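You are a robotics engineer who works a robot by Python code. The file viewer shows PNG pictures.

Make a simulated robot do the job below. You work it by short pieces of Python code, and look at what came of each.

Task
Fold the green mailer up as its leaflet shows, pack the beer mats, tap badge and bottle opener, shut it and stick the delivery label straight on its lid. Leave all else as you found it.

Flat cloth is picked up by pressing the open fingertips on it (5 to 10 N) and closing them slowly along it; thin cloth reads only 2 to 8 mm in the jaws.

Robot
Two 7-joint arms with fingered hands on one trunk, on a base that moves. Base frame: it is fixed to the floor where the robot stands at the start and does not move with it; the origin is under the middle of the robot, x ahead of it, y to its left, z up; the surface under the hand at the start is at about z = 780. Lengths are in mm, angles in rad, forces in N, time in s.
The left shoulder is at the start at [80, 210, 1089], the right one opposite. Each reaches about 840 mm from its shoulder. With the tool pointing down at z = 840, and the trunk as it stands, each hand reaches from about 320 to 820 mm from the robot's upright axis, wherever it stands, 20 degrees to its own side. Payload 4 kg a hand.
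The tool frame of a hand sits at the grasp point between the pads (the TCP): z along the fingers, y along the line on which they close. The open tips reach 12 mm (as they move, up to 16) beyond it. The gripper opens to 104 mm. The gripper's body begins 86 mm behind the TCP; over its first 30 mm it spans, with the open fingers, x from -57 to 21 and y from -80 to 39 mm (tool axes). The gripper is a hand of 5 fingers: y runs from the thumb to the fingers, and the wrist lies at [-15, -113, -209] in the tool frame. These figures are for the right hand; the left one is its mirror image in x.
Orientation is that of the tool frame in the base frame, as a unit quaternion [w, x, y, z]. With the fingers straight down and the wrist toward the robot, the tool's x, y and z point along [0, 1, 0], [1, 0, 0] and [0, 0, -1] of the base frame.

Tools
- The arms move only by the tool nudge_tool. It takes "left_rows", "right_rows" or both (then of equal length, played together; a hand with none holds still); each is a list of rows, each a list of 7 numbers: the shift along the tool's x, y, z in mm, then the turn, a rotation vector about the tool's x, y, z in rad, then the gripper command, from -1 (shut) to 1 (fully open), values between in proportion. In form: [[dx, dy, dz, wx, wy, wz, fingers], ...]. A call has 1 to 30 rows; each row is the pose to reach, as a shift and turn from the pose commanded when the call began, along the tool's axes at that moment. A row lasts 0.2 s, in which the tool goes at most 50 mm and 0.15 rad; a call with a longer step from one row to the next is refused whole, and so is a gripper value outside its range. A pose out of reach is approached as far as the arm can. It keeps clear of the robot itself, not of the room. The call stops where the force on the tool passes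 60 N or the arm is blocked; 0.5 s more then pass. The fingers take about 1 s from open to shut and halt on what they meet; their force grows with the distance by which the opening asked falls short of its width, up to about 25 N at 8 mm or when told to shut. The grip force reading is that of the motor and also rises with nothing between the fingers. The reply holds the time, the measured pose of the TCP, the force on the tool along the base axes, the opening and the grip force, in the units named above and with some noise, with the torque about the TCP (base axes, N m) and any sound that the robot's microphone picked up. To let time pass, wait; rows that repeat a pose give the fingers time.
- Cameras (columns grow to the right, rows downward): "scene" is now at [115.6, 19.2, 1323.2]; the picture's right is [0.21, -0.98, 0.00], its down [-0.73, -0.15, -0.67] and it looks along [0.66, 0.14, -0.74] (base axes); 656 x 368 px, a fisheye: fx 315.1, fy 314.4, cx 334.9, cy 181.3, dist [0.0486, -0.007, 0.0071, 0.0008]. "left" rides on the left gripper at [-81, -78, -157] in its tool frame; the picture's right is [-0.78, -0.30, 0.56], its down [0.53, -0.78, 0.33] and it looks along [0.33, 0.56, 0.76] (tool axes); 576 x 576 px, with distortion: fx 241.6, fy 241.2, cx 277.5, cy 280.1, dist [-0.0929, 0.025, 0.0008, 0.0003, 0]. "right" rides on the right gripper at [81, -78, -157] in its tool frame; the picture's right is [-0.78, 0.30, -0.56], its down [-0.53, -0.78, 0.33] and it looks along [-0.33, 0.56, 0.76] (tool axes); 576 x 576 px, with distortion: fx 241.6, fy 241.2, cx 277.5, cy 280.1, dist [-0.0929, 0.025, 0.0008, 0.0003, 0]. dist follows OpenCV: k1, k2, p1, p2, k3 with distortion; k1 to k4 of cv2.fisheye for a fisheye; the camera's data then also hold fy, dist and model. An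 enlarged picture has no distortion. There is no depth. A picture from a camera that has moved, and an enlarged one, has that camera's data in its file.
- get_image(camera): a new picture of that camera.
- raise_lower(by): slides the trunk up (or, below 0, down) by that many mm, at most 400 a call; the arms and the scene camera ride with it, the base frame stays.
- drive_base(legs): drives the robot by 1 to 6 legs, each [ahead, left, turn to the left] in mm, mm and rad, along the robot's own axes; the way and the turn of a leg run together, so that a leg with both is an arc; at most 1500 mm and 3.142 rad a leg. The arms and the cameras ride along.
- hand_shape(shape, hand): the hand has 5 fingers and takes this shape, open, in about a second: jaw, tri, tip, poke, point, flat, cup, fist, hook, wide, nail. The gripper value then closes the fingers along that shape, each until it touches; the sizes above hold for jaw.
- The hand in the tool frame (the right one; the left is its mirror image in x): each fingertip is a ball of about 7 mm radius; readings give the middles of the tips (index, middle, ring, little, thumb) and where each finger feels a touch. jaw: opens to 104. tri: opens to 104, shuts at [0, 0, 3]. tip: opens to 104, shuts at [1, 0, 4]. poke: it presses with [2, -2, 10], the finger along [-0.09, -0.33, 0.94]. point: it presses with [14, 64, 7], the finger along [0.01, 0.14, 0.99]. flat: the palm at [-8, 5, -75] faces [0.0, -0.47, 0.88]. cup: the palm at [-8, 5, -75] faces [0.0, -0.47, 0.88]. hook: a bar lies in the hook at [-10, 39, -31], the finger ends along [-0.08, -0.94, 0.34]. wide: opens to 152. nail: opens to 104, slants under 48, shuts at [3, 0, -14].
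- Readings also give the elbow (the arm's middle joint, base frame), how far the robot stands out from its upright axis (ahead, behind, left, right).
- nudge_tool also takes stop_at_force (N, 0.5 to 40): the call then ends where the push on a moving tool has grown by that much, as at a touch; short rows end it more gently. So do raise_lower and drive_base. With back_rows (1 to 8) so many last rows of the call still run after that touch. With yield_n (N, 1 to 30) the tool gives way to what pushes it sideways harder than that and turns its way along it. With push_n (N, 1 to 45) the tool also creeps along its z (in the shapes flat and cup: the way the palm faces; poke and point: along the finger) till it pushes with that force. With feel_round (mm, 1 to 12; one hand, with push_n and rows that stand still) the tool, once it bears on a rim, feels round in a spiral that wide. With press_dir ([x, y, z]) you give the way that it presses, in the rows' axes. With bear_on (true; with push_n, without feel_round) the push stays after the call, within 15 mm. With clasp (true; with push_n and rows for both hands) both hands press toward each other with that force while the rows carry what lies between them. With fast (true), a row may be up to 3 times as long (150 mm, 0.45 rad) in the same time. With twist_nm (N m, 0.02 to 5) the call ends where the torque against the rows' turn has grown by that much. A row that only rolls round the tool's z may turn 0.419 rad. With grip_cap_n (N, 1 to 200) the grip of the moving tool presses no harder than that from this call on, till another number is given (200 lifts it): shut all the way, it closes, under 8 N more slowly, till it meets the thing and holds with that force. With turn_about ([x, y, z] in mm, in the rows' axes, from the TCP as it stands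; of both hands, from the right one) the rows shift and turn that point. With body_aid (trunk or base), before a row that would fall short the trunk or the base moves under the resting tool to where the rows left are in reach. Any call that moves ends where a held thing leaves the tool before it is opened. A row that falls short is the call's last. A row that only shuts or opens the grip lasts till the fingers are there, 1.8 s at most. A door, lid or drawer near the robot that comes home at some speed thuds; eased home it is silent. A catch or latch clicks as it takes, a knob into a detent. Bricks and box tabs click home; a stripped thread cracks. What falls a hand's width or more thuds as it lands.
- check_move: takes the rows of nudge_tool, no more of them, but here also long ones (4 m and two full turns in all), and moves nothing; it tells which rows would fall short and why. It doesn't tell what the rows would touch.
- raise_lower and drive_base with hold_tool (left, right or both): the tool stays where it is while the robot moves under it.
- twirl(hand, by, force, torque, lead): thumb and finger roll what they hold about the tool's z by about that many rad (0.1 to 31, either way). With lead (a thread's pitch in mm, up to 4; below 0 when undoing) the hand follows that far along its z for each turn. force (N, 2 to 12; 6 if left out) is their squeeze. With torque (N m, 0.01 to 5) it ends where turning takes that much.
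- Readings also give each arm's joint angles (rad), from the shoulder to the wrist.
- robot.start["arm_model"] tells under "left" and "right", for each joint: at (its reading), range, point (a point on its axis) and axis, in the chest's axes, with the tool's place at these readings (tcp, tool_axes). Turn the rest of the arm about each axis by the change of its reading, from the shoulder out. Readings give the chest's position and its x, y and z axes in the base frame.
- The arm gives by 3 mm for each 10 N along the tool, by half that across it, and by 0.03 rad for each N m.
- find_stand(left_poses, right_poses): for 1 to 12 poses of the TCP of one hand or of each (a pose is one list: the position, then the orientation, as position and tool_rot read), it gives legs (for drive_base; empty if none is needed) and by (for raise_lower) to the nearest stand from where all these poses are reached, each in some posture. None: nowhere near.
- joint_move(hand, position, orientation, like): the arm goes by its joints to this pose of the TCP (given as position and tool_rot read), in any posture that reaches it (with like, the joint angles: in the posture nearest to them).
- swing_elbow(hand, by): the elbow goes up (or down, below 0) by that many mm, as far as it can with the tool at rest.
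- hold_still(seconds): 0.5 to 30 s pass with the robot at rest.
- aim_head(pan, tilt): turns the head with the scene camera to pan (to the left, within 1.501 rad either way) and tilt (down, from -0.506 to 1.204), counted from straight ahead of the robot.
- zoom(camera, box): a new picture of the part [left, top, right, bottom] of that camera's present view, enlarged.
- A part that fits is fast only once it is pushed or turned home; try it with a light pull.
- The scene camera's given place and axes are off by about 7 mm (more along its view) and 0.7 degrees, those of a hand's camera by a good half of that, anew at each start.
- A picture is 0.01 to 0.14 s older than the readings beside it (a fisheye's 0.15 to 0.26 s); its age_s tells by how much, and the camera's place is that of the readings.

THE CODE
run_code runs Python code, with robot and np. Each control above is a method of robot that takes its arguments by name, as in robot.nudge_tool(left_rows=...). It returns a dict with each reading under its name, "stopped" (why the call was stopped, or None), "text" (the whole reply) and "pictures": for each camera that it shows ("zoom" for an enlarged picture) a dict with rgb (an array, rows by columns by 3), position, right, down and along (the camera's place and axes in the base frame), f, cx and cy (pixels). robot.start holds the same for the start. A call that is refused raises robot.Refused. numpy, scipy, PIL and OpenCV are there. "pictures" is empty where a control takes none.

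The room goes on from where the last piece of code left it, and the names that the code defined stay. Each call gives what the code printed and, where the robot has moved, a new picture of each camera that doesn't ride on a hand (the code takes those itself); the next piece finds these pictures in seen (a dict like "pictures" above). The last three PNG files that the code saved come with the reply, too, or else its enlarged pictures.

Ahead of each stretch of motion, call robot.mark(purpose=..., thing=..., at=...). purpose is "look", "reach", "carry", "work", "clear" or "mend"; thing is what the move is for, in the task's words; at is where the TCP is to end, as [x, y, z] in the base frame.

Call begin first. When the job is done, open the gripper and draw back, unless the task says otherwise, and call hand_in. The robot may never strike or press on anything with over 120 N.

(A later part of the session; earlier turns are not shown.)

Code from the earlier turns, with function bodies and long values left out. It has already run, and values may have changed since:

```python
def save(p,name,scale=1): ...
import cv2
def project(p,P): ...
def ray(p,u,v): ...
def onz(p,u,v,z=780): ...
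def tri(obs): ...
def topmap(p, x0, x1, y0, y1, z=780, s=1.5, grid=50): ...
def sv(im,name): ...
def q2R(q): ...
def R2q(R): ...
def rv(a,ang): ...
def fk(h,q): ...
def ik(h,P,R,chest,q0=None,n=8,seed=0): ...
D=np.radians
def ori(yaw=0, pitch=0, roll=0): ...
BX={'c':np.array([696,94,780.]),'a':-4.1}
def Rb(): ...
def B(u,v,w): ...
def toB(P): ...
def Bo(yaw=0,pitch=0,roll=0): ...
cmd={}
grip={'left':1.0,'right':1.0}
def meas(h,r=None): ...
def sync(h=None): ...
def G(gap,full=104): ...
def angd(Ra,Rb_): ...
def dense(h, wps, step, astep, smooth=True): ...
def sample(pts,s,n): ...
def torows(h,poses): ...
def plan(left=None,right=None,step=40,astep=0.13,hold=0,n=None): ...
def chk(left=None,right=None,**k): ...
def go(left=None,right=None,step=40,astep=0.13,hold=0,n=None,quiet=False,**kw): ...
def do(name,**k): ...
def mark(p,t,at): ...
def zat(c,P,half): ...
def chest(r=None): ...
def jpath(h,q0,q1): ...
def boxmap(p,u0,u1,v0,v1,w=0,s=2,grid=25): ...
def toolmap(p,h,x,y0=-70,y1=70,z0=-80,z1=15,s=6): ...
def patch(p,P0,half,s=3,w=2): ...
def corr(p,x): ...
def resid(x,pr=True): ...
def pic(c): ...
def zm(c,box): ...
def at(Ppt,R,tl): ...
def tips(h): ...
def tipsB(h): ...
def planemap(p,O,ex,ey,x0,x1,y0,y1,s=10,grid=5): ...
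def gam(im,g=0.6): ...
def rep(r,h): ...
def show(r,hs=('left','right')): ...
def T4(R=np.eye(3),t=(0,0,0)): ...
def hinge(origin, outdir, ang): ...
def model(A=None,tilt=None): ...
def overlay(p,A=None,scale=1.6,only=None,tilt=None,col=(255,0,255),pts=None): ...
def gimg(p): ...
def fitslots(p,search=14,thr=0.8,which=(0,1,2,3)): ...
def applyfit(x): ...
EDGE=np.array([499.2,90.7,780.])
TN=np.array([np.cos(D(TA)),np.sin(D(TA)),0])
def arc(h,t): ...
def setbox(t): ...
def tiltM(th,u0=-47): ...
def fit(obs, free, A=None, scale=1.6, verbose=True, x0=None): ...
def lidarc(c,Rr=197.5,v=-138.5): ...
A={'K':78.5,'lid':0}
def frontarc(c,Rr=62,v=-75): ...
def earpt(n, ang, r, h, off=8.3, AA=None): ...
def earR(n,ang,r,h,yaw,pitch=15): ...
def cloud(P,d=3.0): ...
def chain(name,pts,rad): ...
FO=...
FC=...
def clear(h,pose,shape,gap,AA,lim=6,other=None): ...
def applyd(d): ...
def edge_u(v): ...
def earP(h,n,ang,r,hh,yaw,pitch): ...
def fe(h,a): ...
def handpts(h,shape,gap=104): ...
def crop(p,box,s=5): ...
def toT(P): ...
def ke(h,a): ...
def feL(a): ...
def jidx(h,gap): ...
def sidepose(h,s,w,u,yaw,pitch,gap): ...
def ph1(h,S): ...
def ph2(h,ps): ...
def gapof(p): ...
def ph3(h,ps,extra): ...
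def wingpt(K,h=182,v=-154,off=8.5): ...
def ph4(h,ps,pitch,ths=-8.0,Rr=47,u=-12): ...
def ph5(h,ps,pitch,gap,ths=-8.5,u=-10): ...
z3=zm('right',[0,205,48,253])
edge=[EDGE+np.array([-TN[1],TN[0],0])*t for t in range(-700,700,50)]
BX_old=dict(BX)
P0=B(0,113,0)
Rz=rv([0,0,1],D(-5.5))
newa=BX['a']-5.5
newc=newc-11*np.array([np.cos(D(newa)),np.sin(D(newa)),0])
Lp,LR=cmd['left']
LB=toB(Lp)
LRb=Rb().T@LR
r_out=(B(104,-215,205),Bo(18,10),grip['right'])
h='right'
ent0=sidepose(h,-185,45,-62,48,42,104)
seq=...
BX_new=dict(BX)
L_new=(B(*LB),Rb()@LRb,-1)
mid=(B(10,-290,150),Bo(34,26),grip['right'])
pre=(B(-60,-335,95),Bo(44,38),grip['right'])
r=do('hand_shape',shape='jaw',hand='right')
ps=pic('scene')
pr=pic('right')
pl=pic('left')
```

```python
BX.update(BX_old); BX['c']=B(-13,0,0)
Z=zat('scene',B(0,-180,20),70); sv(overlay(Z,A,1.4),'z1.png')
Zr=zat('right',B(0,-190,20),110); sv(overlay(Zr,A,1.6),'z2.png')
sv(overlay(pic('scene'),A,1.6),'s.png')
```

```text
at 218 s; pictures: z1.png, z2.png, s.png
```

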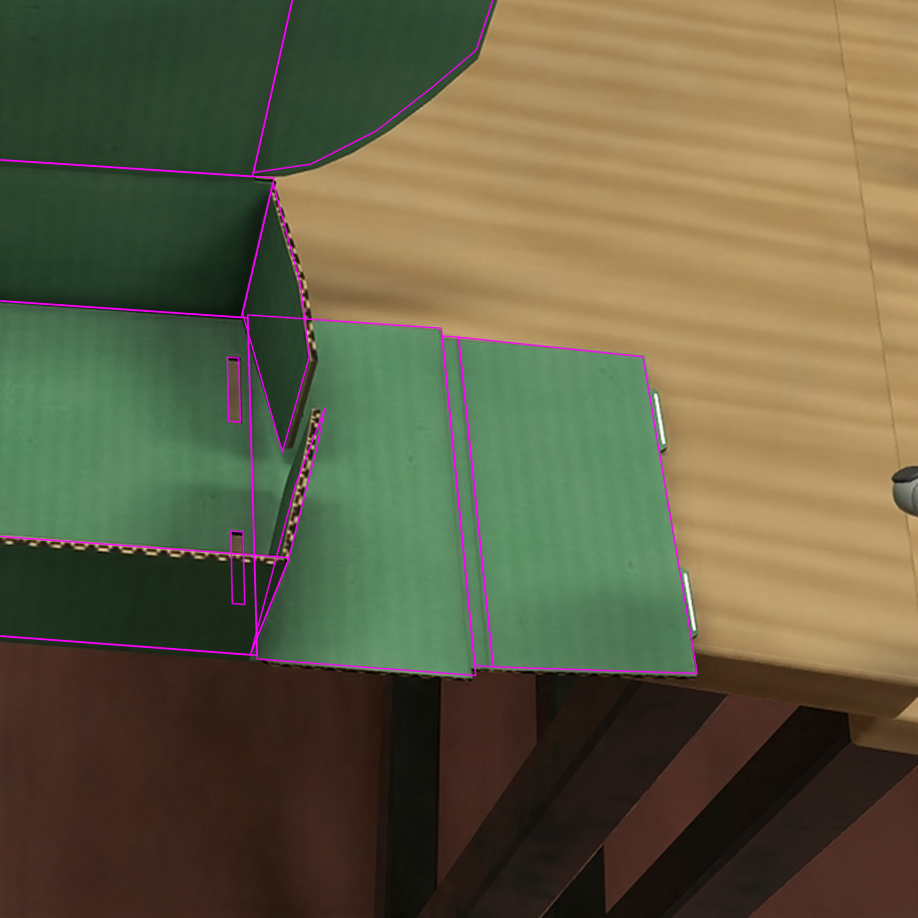

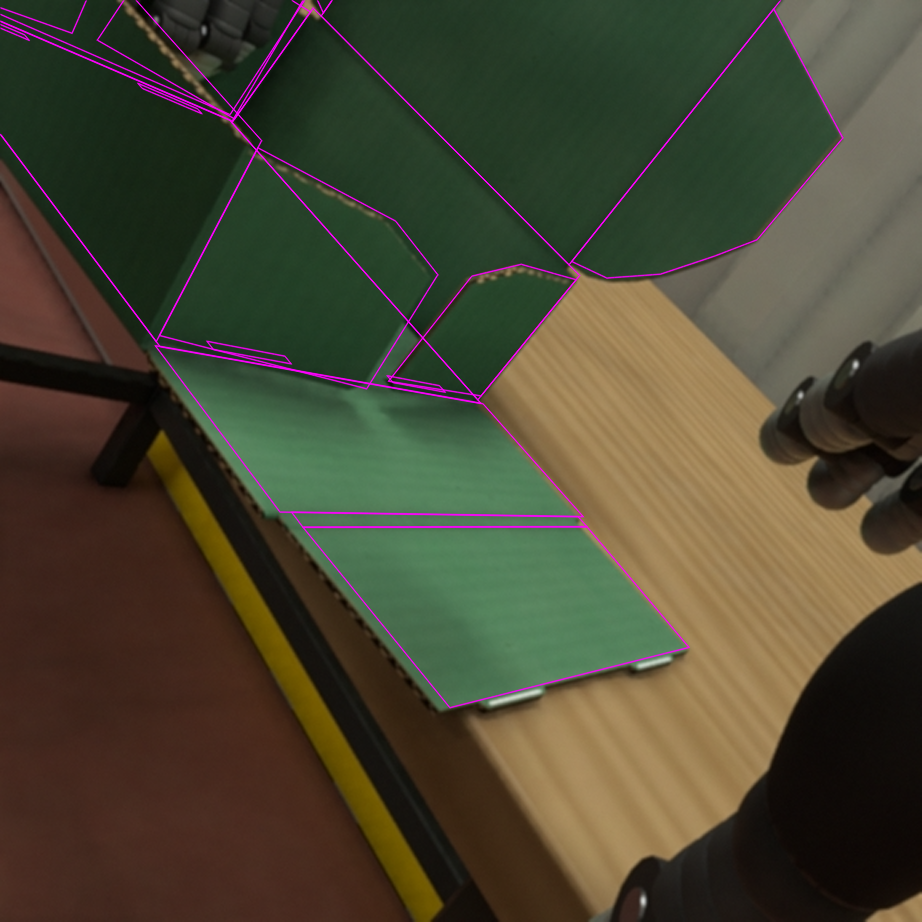

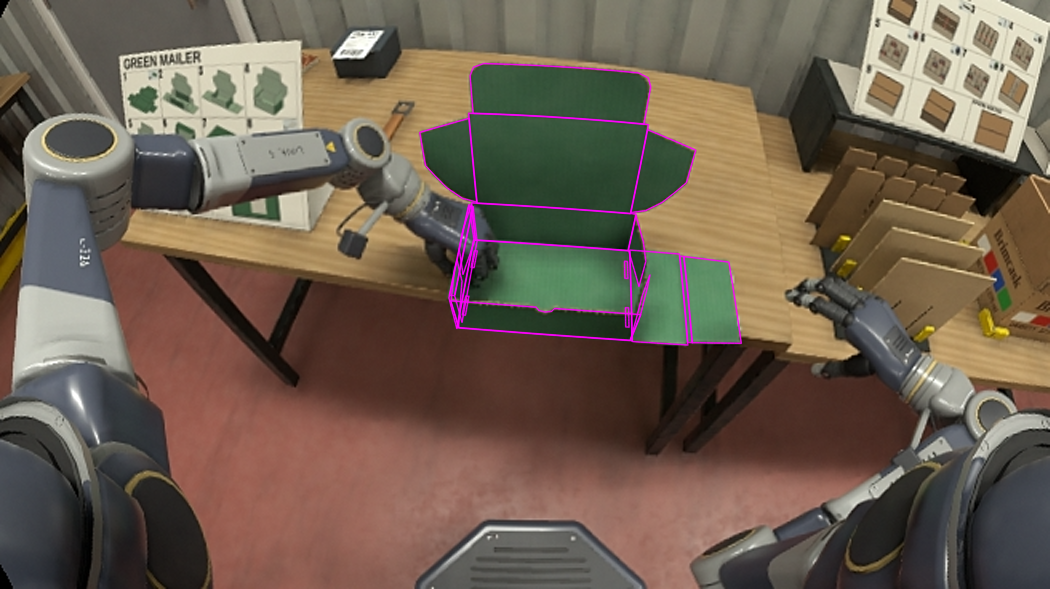

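```python
Lp,LR=cmd['left']
mark('carry','green mailer',Lp+[0,0,2.2])
r=go(left=[(Lp+[0,0,2.2],rv([0,0,1],D(-1))@LR,-1),(Lp+[0,0,2.2],rv([0,0,1],D(-5.5))@LR,-1)],n=4,hold=1)
sv(overlay(pic('scene'),A,1.6),'s.png')
Z=zat('scene',B(0,-180,20),70); sv(overlay(Z,A,1.4),'z1.png')
```

```text
t 219.2 stopped: 
  left B [ -4.  116.3  14.4] F_B [0.9 0.9 0.4] T [-0.01, 0.01, 0.09] gap 9.6 gf 24.8 elbow [ 259.  418. 1165.] q [ 0.46  1.54 -2.17  1.1  -0.52  0.94  1.45]
   touch [[-8.4, 7.3, 4.2], [10.2, 5.8, 2.5], None, None, [-0.2, -2.6, 1.2]] meanF None idx,thumb [-13.8 106.1  11.2] [ -3.5 122.8  12.7] []
at 219 s; pictures: scene, s.png, z1.png
```

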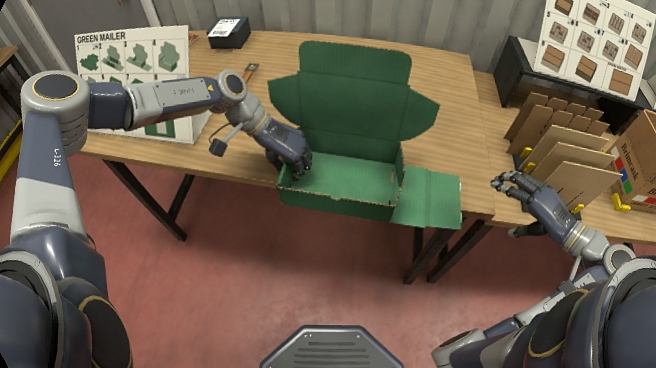

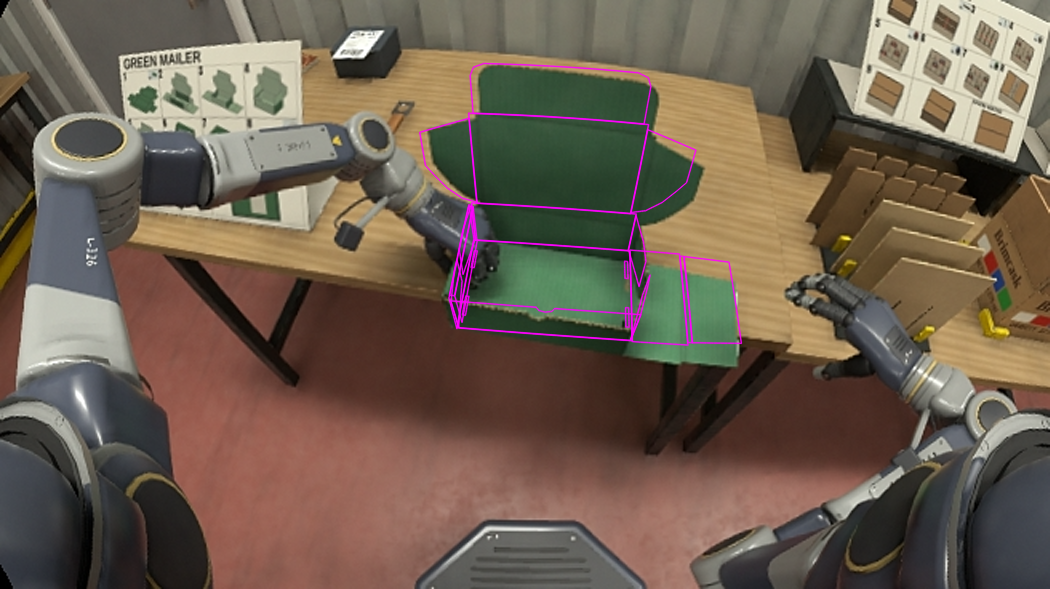

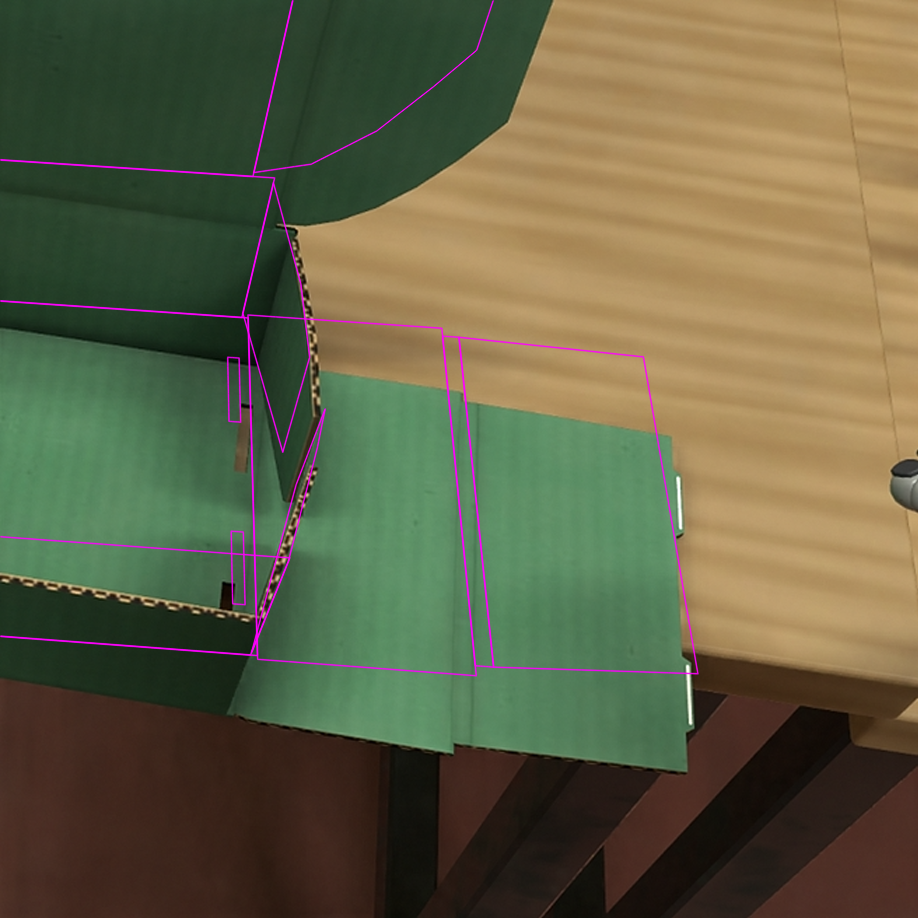

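```python
d=fit([(Z,'s2R',1,687,772),(Z,'s2R',2,672,437),(Z,'SR',1,454,753),(Z,'SR',2,463,392),(Z,'SR',0,238,716)],['du','dv','da'],A,scale=1.4)
applyd(d); print(BX,[round(float(edge_u(v)),1) for v in (-300,-250,-120,0,120)])
print(tipsB('left'))
sv(overlay(pic('scene'),A,1.6),'s.png')
# right table's corner
for uv in [(850,712),(852,745),(905,716)]:
    print(toB(onz(Z,(uv[0]+.5)/1.4-.5,(uv[1]+.5)/1.4-.5,780)))
pr=pic('right'); sv(overlay(pr,A,1.6),'r.png')
print(toB(onz(pr,350/1.6,705/1.6,780)))
print(tri([(Z,852/1.4,745/1.4),(pr,350/1.6,705/1.6)]))
```

```text
{'du': -11.7, 'dv': 0.5, 'da': -5.7} res px [2.0, -1.0, -2.0, 2.0, 3.0, -1.0, 1.0, 0.0, -4.0, -1.0]
{'c': array([518.6, 111.9, 780. ]), 'a': np.float64(9.231938934864605)} [-21.6, -21.7, -22.2, -22.6, -23.0]
[[-12.6 104.9  11.2]
 [  7.  103.7  11.6]
 [ 22.9 103.   15.8]
 [ 37.  103.2  26. ]
 [ -4.  122.5  12.7]]
[ -36.3 -332.7    0. ]
[ -49.3 -332.2    0. ]
[ -34.4 -351.7    0. ]
[ -79.8 -385.3    0. ]
(array([ 582.7, -259.9,  686.2]), [0.7, 0.7])
at 219 s; pictures: s.png, r.png
```

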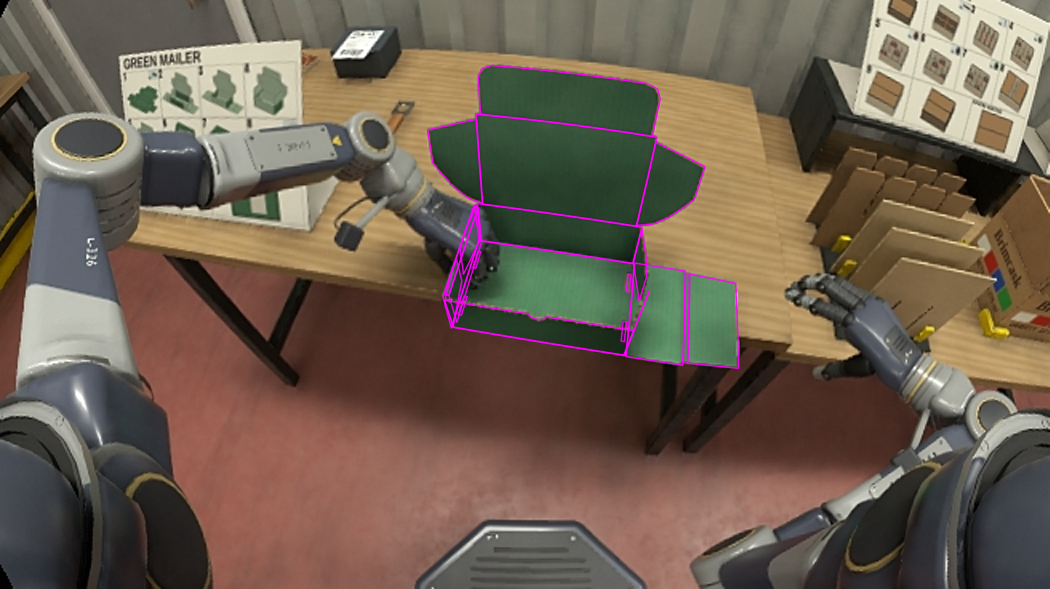

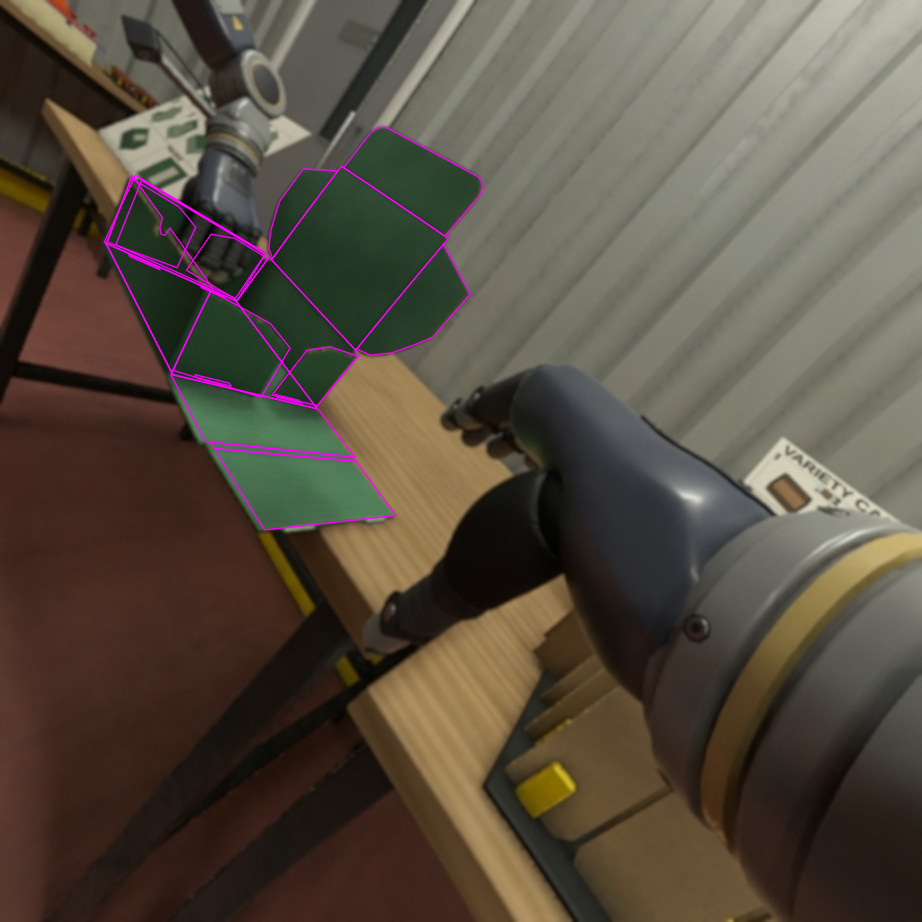

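```python
for gap,pit in [(60,-5),(60,-8),(56,-6),(66,-5)]:
    R=Bo(-90,pit); P=at(B(2,131-(gap+15),10),R,jidx('left',gap))
    th=toB(P+R@np.array([0,-7.5-gap/2,2.5]))
    print(gap,pit,toB(P),th,clear('left',(P,R),'jaw',gap,A))
print(clear('left',meas('left'),'jaw',5,A))
print(FO,FC)
```

```text
60 -5 [ 8.  92.1 16.5] [  8.  129.6  17.2] idx/base:1 mid/base:0 ring/base:4 th/eKL:-2 th/SL:-1 th/s1L:-1 th/s2L:5 idx/table:3 mid/table:2
60 -8 [ 8.  91.7 18.3] [  8.  129.2  21.1] idx/base:1 mid/base:0 ring/base:4 th/eFL:6 th/eKL:-4 th/SL:-4 th/s1L:-4 th/s2L:2 idx/table:3 mid/table:2
56 -6 [ 8.  94.  16.9] [  8.  129.5  18.1] idx/base:1 mid/base:0 ring/base:4 th/eKL:-2 th/SL:-1 th/s1L:-1 th/s2L:5 idx/table:3 mid/table:2
66 -5 [ 8.  89.1 16.7] [  8.  129.6  17.8] idx/base:1 mid/base:0 ring/base:4 th/eKL:-4 th/SL:-3 th/s1L:-3 th/s2L:3 idx/table:3 mid/table:2
idx/base:2 mid/base:2 ring/base:5 th/base:5 th/eFL:-3 th/eKL:1 idx/SL:4 mid/SL:5 th/SL:0 idx/s2L:-3 mid/s2L:-2 ring/s2L:1 lit/s2L:3 idx/table:4 mid/table:3 th/table:4
{'idx': [(10, 28, -78), (8, 47, -38), (7, 53, -14), (6, 58, 3)], 'mid': [(-9, 30, -80), (-10, 62, -44), (-11, 65, -16), (-11, 59, 4)], 'ring': [(-27, 27, -79), (-28, 58, -46), (-28, 63, -20), (-28, 60, 0)], 'lit': [(-45, 20, -80), (-45, 45, -55), (-44, 53, -36), (-43, 57, -19)], 'th': [(0, -45, -90), (0, -52, -55), (0, -57, -22), (0, -60, 2)]} {'idx': [(10, 28, -78), (8, 28, -35), (7, 18, -12), (6, 7, 4)], 'mid': [(-9, 30, -80), (-10, 33, -35), (-11, 21, -11), (-11, 7, 4)], 'ring': [(-27, 27, -79), (-28, 32, -38), (-27, 21, -15), (-27, 8, 0)], 'lit': [(-45, 20, -80), (-44, 25, -46), (-43, 19, -28), (-42, 10, -12)], 'th': [(0, -45, -90), (0, -35, -52), (0, -21, -19), (0, -8, 3)]}
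at 219 s; pictures: none, as the robot has not moved
```

```python
Lp,LR=cmd['left']; Lm=meas('left')[0]
R=Bo(-90,-4.5); P=at(B(0,57,12),R,jidx('left',70))
print(clear('left',(P,R),'jaw',70,A))
mark('reach','green mailer base, to hold it',P)
r=go(left=[(Lm,LR,G(26)),(Lm*0.6+P*0.4,Bo(-95,-2),G(52)),(P,R,G(70))],n=4,hold=1)
z=zat('scene',B(0,105,20),28); sv(gam(z['rgb'],0.7),'z1.png')
zr=zat('right',B(0,112,40),40); sv(gam(zr['rgb'],0.7),'z2.png')
print(r['text'][-300:])
```

```text
idx/base:3 mid/base:2 idx/table:5 mid/table:4
t 220.7 stopped: 
  left B [ 6.4 97.3 17.5] F_B [ 0.1 -0.1  1.5] T [-0.1, -0.03, -0.03] gap 70.0 gf 0.0 elbow [ 275.  404. 1183.] q [ 0.38  1.6  -2.23  1.14 -0.54  0.83  1.62]
   touch [None, [6.5, 45.9, 11.1], None, None, None] meanF None idx,thumb [ 0.9 54.7  9.7] [  7.1 140.6  19.3] []
f: [5.236, -0.698]
trunk travel left (down, up): [-538.0, 302.0]
robot x, y, heading: [50.7, -31.6, 0.336]
stands out: [588.0, 270.0, 413.0, 537.0]
chest position: [53.0, -29.6, 1163.2]
chest axes: [[0.9454, 0.326, -0.0022], [-0.326, 0.9454, 0.0001], [0.0021, 0.0006, 1.0]]
head pan, tilt: [0.0, 1.0]
at 221 s; pictures: scene, z1.png, z2.png
```

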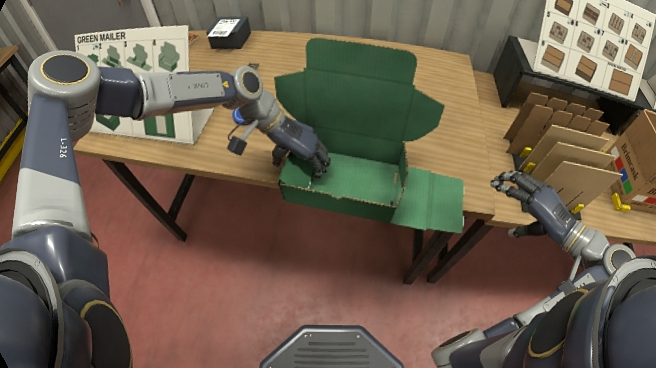

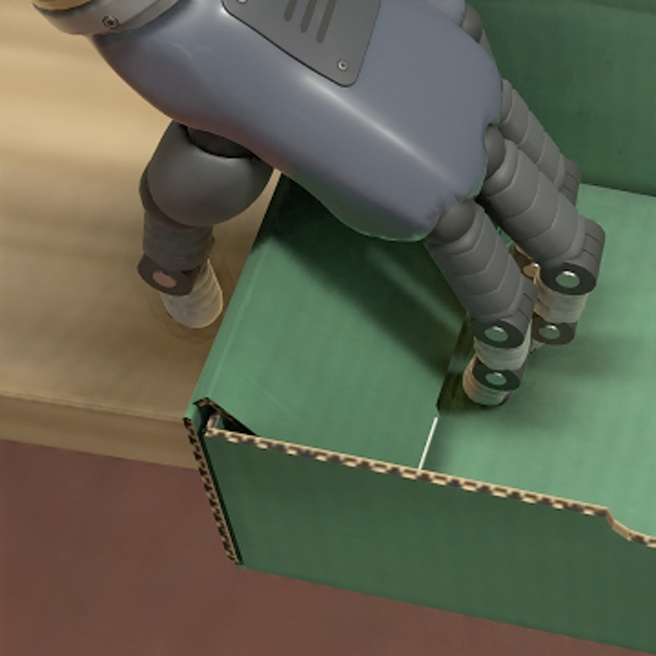

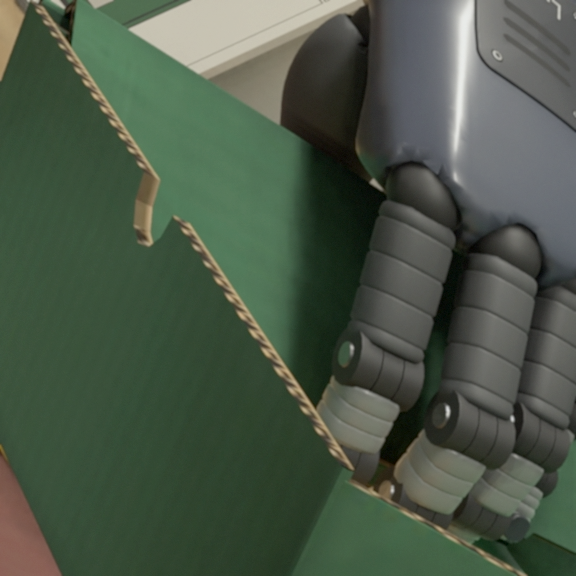

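```python
z3_old=z3
ps=pic('scene'); 
x=fitslots(zat('scene',B(0,-112,2),55),which=(1,3),thr=0.5)
za=zat('right',B(-40,-277,1),24); sv(gam(za['rgb'],0.8),'z1.png')
zb=zat('left',B(-76,112,70),40); sv(gam(zb['rgb'],0.6),'z2.png')
zc=zat('scene',B(0,-240,1),45); save(zc,'z3.png',1.4)
print(za['position'],toB(za['position']),toB(zb['position']))
```

```text
[[40.5, -112.2, -1.67, -8.0, 0.83]]
[ 357.6 -318.6  944.6] [-228.  -399.1  164.6] [-78.8 163.2 173.9]
at 221 s; pictures: z1.png, z2.png, z3.png
```

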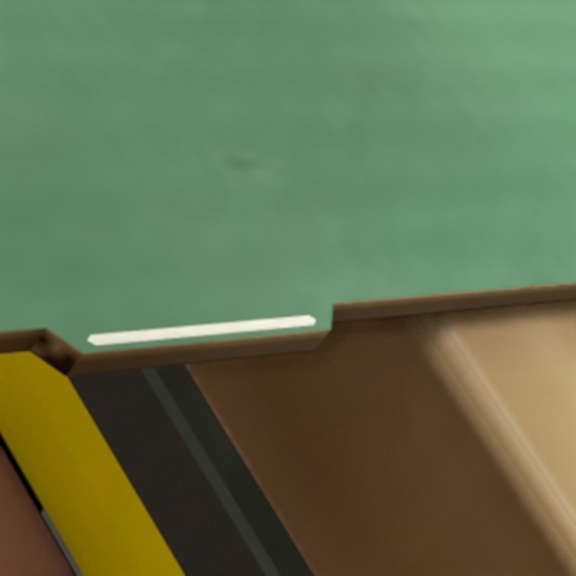

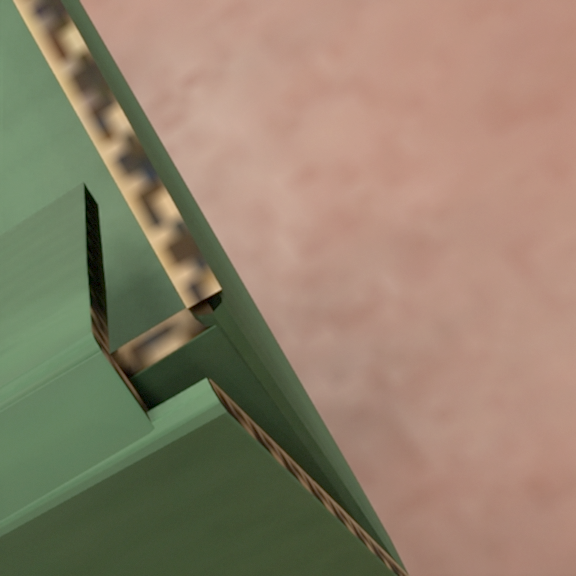

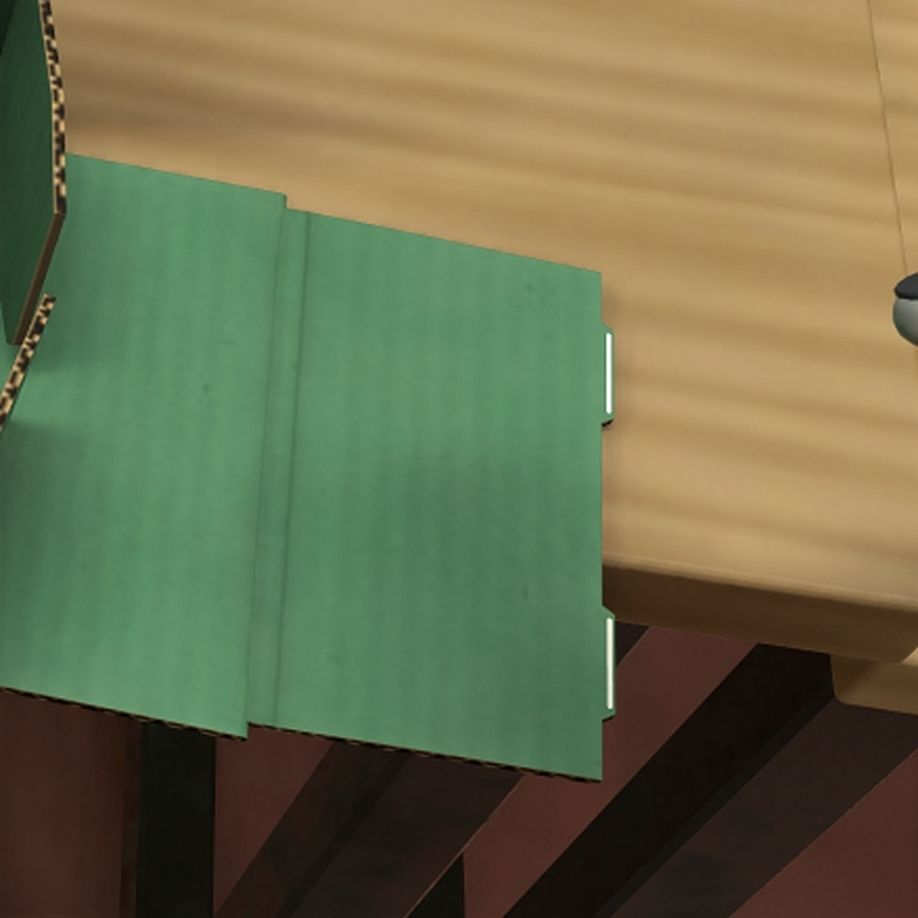

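```python
cur=dict(BX)
# tab geometry from the flat right panel
def oz(p,u,v,s,z): return toB(onz(p,(u+.5)/s-.5,(v+.5)/s-.5,z))
for n,uv in dict(backc=(601,272),frontc=(601,779),bead1a=(609,334),bead1b=(609,413),bead2a=(610,618),bead2b=(610,710),tabtip=(615,660),cr2b=(309,212),cr1b=(286,195),cr2f=(276,725),cr1f=(247,736)).items(): print(n,oz(zc,*uv,1.4,782))
print('right cam')
for n,uv in dict(beadA=(88,341),beadB=(316,320),tabA=(82,356),tabB=(331,328),rootA=(47,329),rootB=(334,304),edge=(575,284)).items(): print(n,oz(za,*uv,1,782))
BX.update(BX_old)
print(toB(z3_old['position']))
c=oz(z3_old,213,289,1,782); print('slot corner',c)
def onv(p,u,v,vv):
    a=toB(onz(p,u,v,780)); b=toB(p['position']); t=(vv-b[1])/(a[1]-b[1]); return b+t*(a-b)
dv=c[1]-110; du=c[0]-56
for n,uv in dict(beadend=(150,287),beadmid=(80,306),tabroot=(185,267),panelcorner=(366,207),earcorner=(402,180),slotnear=(40,345)).items():
    print(n,[ (onv(z3_old,*uv,vv+dv)-[du,dv,0]).round(1).tolist() for vv in (110,111,112,113,114)])
BX.update(cur)
```

```text
backc [  62.1 -284.2    2. ]
frontc [ -80.1 -277.     2. ]
bead1a [  43.2 -285.2    2. ]
bead1b [  19.6 -284.     2. ]
bead2a [ -38.  -281.2    2. ]
bead2b [ -62.2 -279.9    2. ]
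tabtip [ -48.9 -281.8    2. ]
cr2b [  67.2 -210.8    2. ]
cr1b [  71.6 -204.9    2. ]
cr2f [ -80.1 -203.9    2. ]
cr1f [ -84.1 -197.4    2. ]
right cam
beadA [ -65.2 -281.5    2. ]
beadB [ -41.2 -282.7    2. ]
tabA [ -66.6 -283.     2. ]
tabB [ -40.1 -283.8    2. ]
rootA [ -68.3 -279.8    2. ]
rootB [ -38.1 -281.2    2. ]
edge [  -6.9 -282.9    2. ]
[-11.3 -93.1 336.8]
slot corner [ 56.9 108.3   2. ]
beadend [[51.6, 110.0, 5.6], [52.0, 111.0, 4.0], [52.3, 112.0, 2.3], [52.6, 113.0, 0.7], [52.9, 114.0, -0.9]]
beadmid [[46.3, 110.0, 6.1], [46.6, 111.0, 4.5], [46.9, 112.0, 2.9], [47.1, 113.0, 1.2], [47.4, 114.0, -0.4]]
tabroot [[54.7, 110.0, 7.1], [55.1, 111.0, 5.4], [55.4, 112.0, 3.8], [55.7, 113.0, 2.2], [56.1, 114.0, 0.5]]
panelcorner [[70.0, 110.0, 7.6], [70.4, 111.0, 5.9], [70.8, 112.0, 4.3], [71.2, 113.0, 2.7], [71.6, 114.0, 1.0]]
earcorner [[73.6, 110.0, 10.2], [74.0, 111.0, 8.6], [74.4, 112.0, 6.9], [74.9, 113.0, 5.3], [75.3, 114.0, 3.7]]
slotnear [[42.3, 110.0, 2.0], [42.5, 111.0, 0.3], [42.8, 112.0, -1.4], [43.1, 113.0, -3.0], [43.3, 114.0, -4.7]]
at 221 s; pictures: none, as the robot has not moved
```

```python
d=fit([(zc,'s2R',1,601,779),(zc,'s2R',2,601,272),(zc,'SR',1,247,736),(zc,'SR',2,286,195)],['du','dv','da'],A,scale=1.4)
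applyd(d)
zd=zat('scene',B(20,-190,2),42)
print(zd['f'],zd['rgb'].shape)
ze=zat('right',B(0,-190,2),60)
sv(overlay(zd,A,1.4),'z1.png'); sv(gam(ze['rgb'],0.8),'z2.png')
sv(overlay(pic('scene'),A,1.6),'s.png')
```

```text
{'du': 3.9, 'dv': -5.9, 'da': -2.7} res px [-0.0, -1.0, -2.0, 4.0, 2.0, -1.0, 1.0, -1.0]
2238.3 (656, 656, 3)
at 221 s; pictures: z1.png, z2.png, s.png
```

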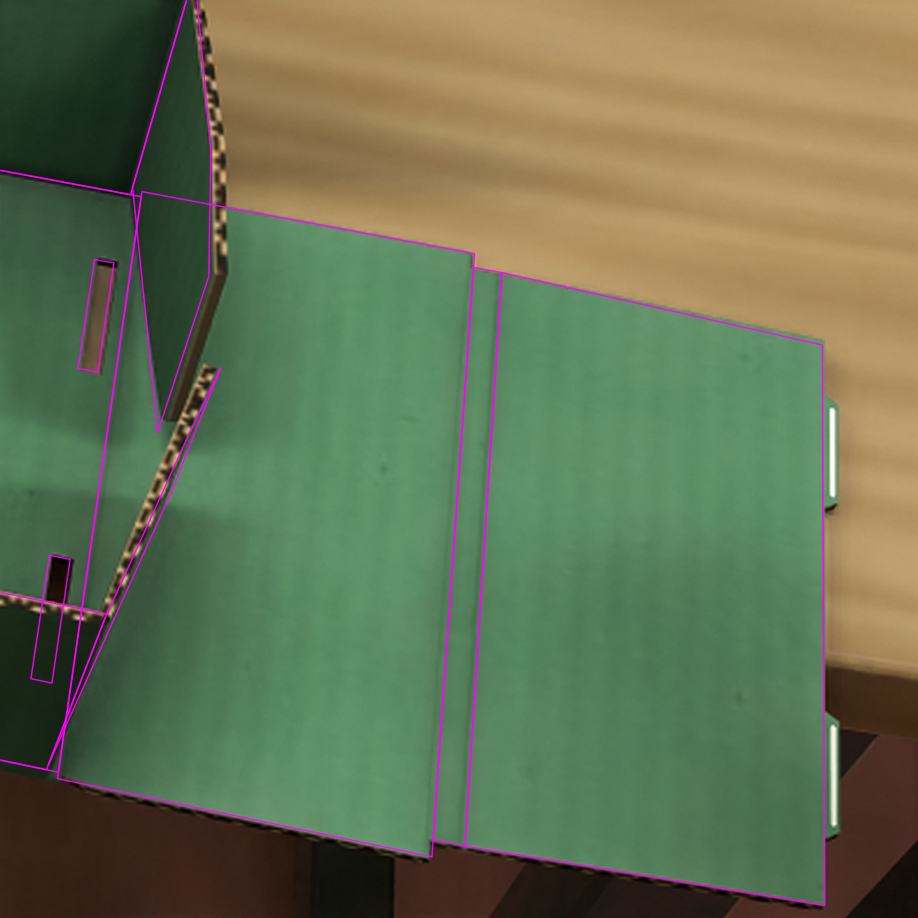

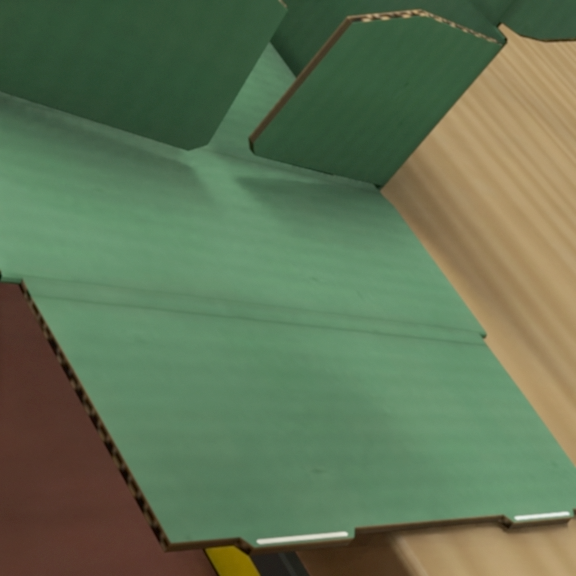

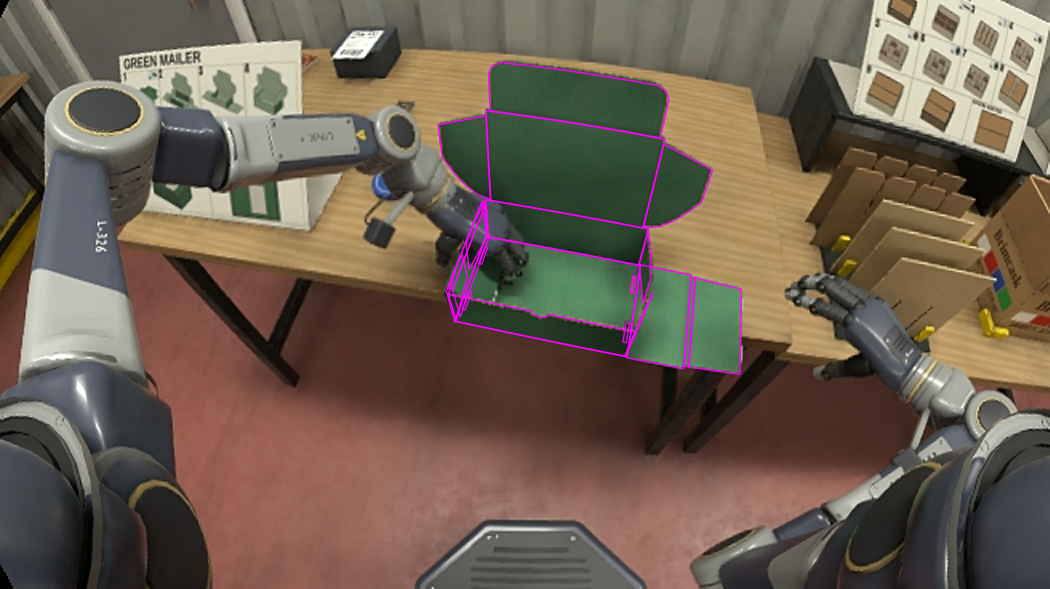

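```python
def prof(p,u0,u1,v0,v1,w=2,s=10):
    us=np.linspace(u0,u1,60); vs=np.arange(v0,v1,-1/s); U,V=np.meshgrid(us,vs,indexing='ij')
    P=np.stack([U,V,np.full_like(U,w)],-1)@Rb().T+BX['c']
    uv=project(p,P).astype(np.float32)
    im=cv2.remap(np.ascontiguousarray(p['rgb']).astype(np.float32),uv[...,0],uv[...,1],cv2.INTER_LINEAR)
    return vs,im.mean(0)
for nm,(u0,u1,v0,v1) in dict(side=(-8,8,-108,-128),slot=(30,50,-106,-118),cr=(-50,50,-191,-208),edge=(-15,15,-271,-280),tab=(32,48,-272,-282)).items():
    vs,I=prof(zd,u0,u1,v0,v1,s=2.5); print(nm,' '.join(f'{-v:.1f}:{g[1]:.0f}/{g[0]:.0f}' for v,g in zip(vs,I)))
zs=zat('scene',B(-65,-120,2),20); sv(gam(boxmap(zs,-90,-50,-140,-100,2,s=18,grid=5),0.7),'z1.png')
zs2=zat('right',B(-76,-120,2),24); sv(gam(zs2['rgb'],0.6),'z2.png')
zs3=zat('right',B(76,-120,2),24); sv(gam(zs3['rgb'],0.6),'z3.png')
```

```text
side 108.0:127/81 108.4:128/82 108.8:128/82 109.2:128/82 109.6:127/82 110.0:127/82 110.4:127/82 110.8:127/82 111.2:126/82 111.6:126/82 112.0:125/81 112.4:124/81 112.8:124/81 113.2:124/81 113.6:124/82 114.0:124/82 114.4:124/82 114.8:124/82 115.2:123/82 115.6:123/82 116.0:122/81 116.4:121/81 116.8:120/81 117.2:119/81 117.6:117/80 118.0:115/79 118.4:114/77 118.8:111/75 119.2:107/71 119.6:107/71 120.0:112/76 120.4:116/79 120.8:117/79 121.2:117/79 121.6:118/80 122.0:119/81 122.4:120/81 122.8:122/81 123.2:123/82 123.6:125/82 124.0:127/83 124.4:128/83 124.8:129/84 125.2:130/84 125.6:130/85 126.0:130/85 126.4:131/85 126.8:130/85 127.2:131/85 127.6:131/86
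slot 106.0:99/64 106.4:99/64 106.8:99/64 107.2:99/64 107.6:99/64 108.0:99/64 108.4:99/64 108.8:99/64 109.2:98/64 109.6:98/64 110.0:97/67 110.4:87/69 110.8:71/71 111.2:69/79 111.6:74/87 112.0:77/92 112.4:79/94 112.8:80/95 113.2:80/96 113.6:81/96 114.0:81/97 114.4:83/98 114.8:77/88 115.2:69/65 115.6:81/60 116.0:91/61 116.4:90/59 116.8:89/59 117.2:88/58 117.6:88/58
cr 191.0:140/92 191.4:139/93 191.8:137/92 192.2:136/91 192.6:135/90 193.0:134/89 193.4:133/88 193.8:129/86 194.2:125/82 194.6:125/83 195.0:128/86 195.4:129/86 195.8:129/86 196.2:130/86 196.6:131/87 197.0:133/88 197.4:134/88 197.8:136/89 198.2:137/89 198.6:136/88 199.0:136/88 199.4:134/87 199.8:133/87 200.2:131/86 200.6:128/84 201.0:122/78 201.4:119/76 201.8:123/79 202.2:128/84 202.6:131/87 203.0:132/87 203.4:133/88 203.8:134/88 204.2:135/89 204.6:136/89 205.0:137/89 205.4:137/89 205.8:138/89 206.2:138/89 206.6:138/89 207.0:138/89 207.4:138/89 207.8:139/89
edge 271.0:133/86 271.4:134/87 271.8:134/88 272.2:135/89 272.6:136/89 273.0:136/90 273.4:137/90 273.8:137/90 274.2:137/92 274.6:130/100 275.0:129/127 275.4:130/153 275.8:123/153 276.2:120/149 276.6:120/149 277.0:122/151 277.4:125/154 277.8:126/155 278.2:127/156 278.6:129/159 279.0:131/161 279.4:132/162 279.8:133/163
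tab 272.0:149/99 272.4:150/100 272.8:150/101 273.2:150/102 273.6:151/102 274.0:150/101 274.4:151/102 274.8:151/102 275.2:152/104 275.6:143/98 276.0:168/135 276.4:251/237 276.8:255/250 277.2:222/203 277.6:156/131 278.0:136/128 278.4:137/153 278.8:138/166 279.2:137/167 279.6:137/166 280.0:138/167 280.4:139/168 280.8:141/171 281.2:143/172 281.6:145/175
at 221 s; pictures: z1.png, z2.png, z3.png
```

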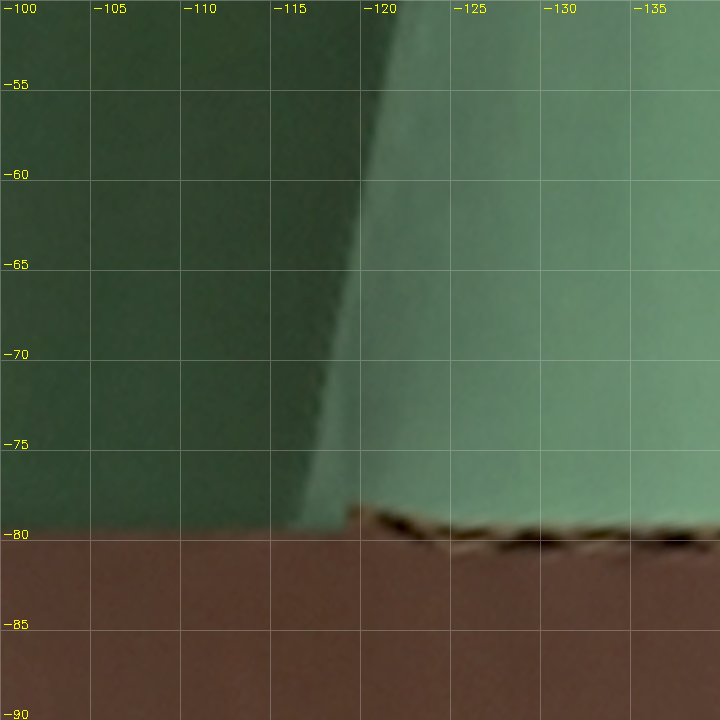

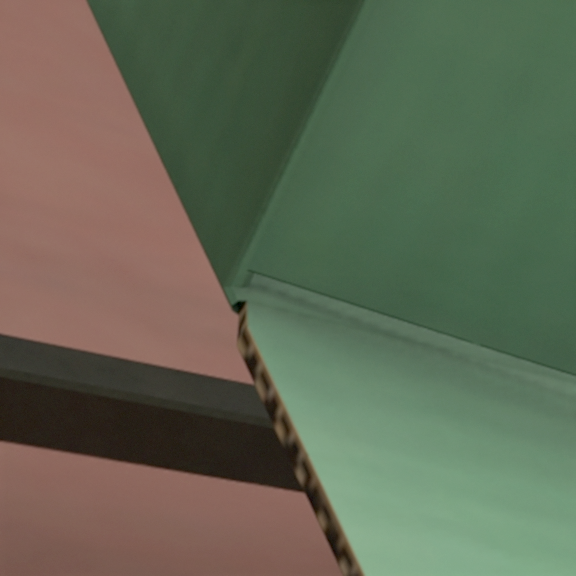

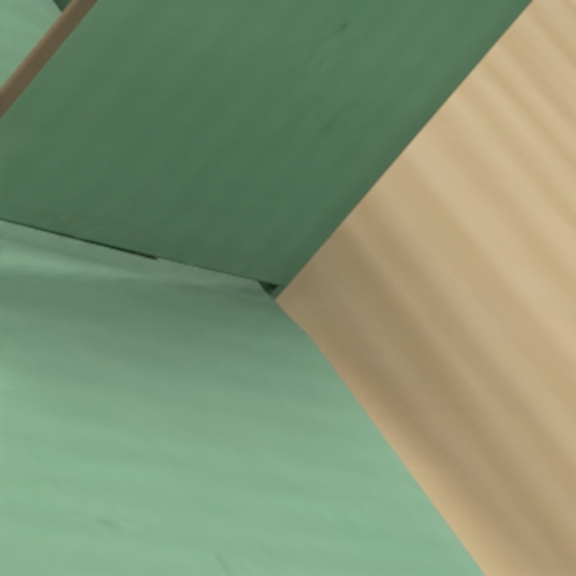

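```python
E1=zat('scene',B(0,-122,60),42); E2=zat('right',B(0,-122,60),42)
save(E1,'z1.png',1.4); sv(cv2.resize(gam(E2['rgb'],0.7),None,fx=1.6,fy=1.6,interpolation=cv2.INTER_CUBIC),'z2.png')
E3=zat('scene',B(-74,112,72),10); sv(gam(E3['rgb'],0.6),'z3.png')
```

```text
at 221 s; pictures: z1.png, z2.png, z3.png
```

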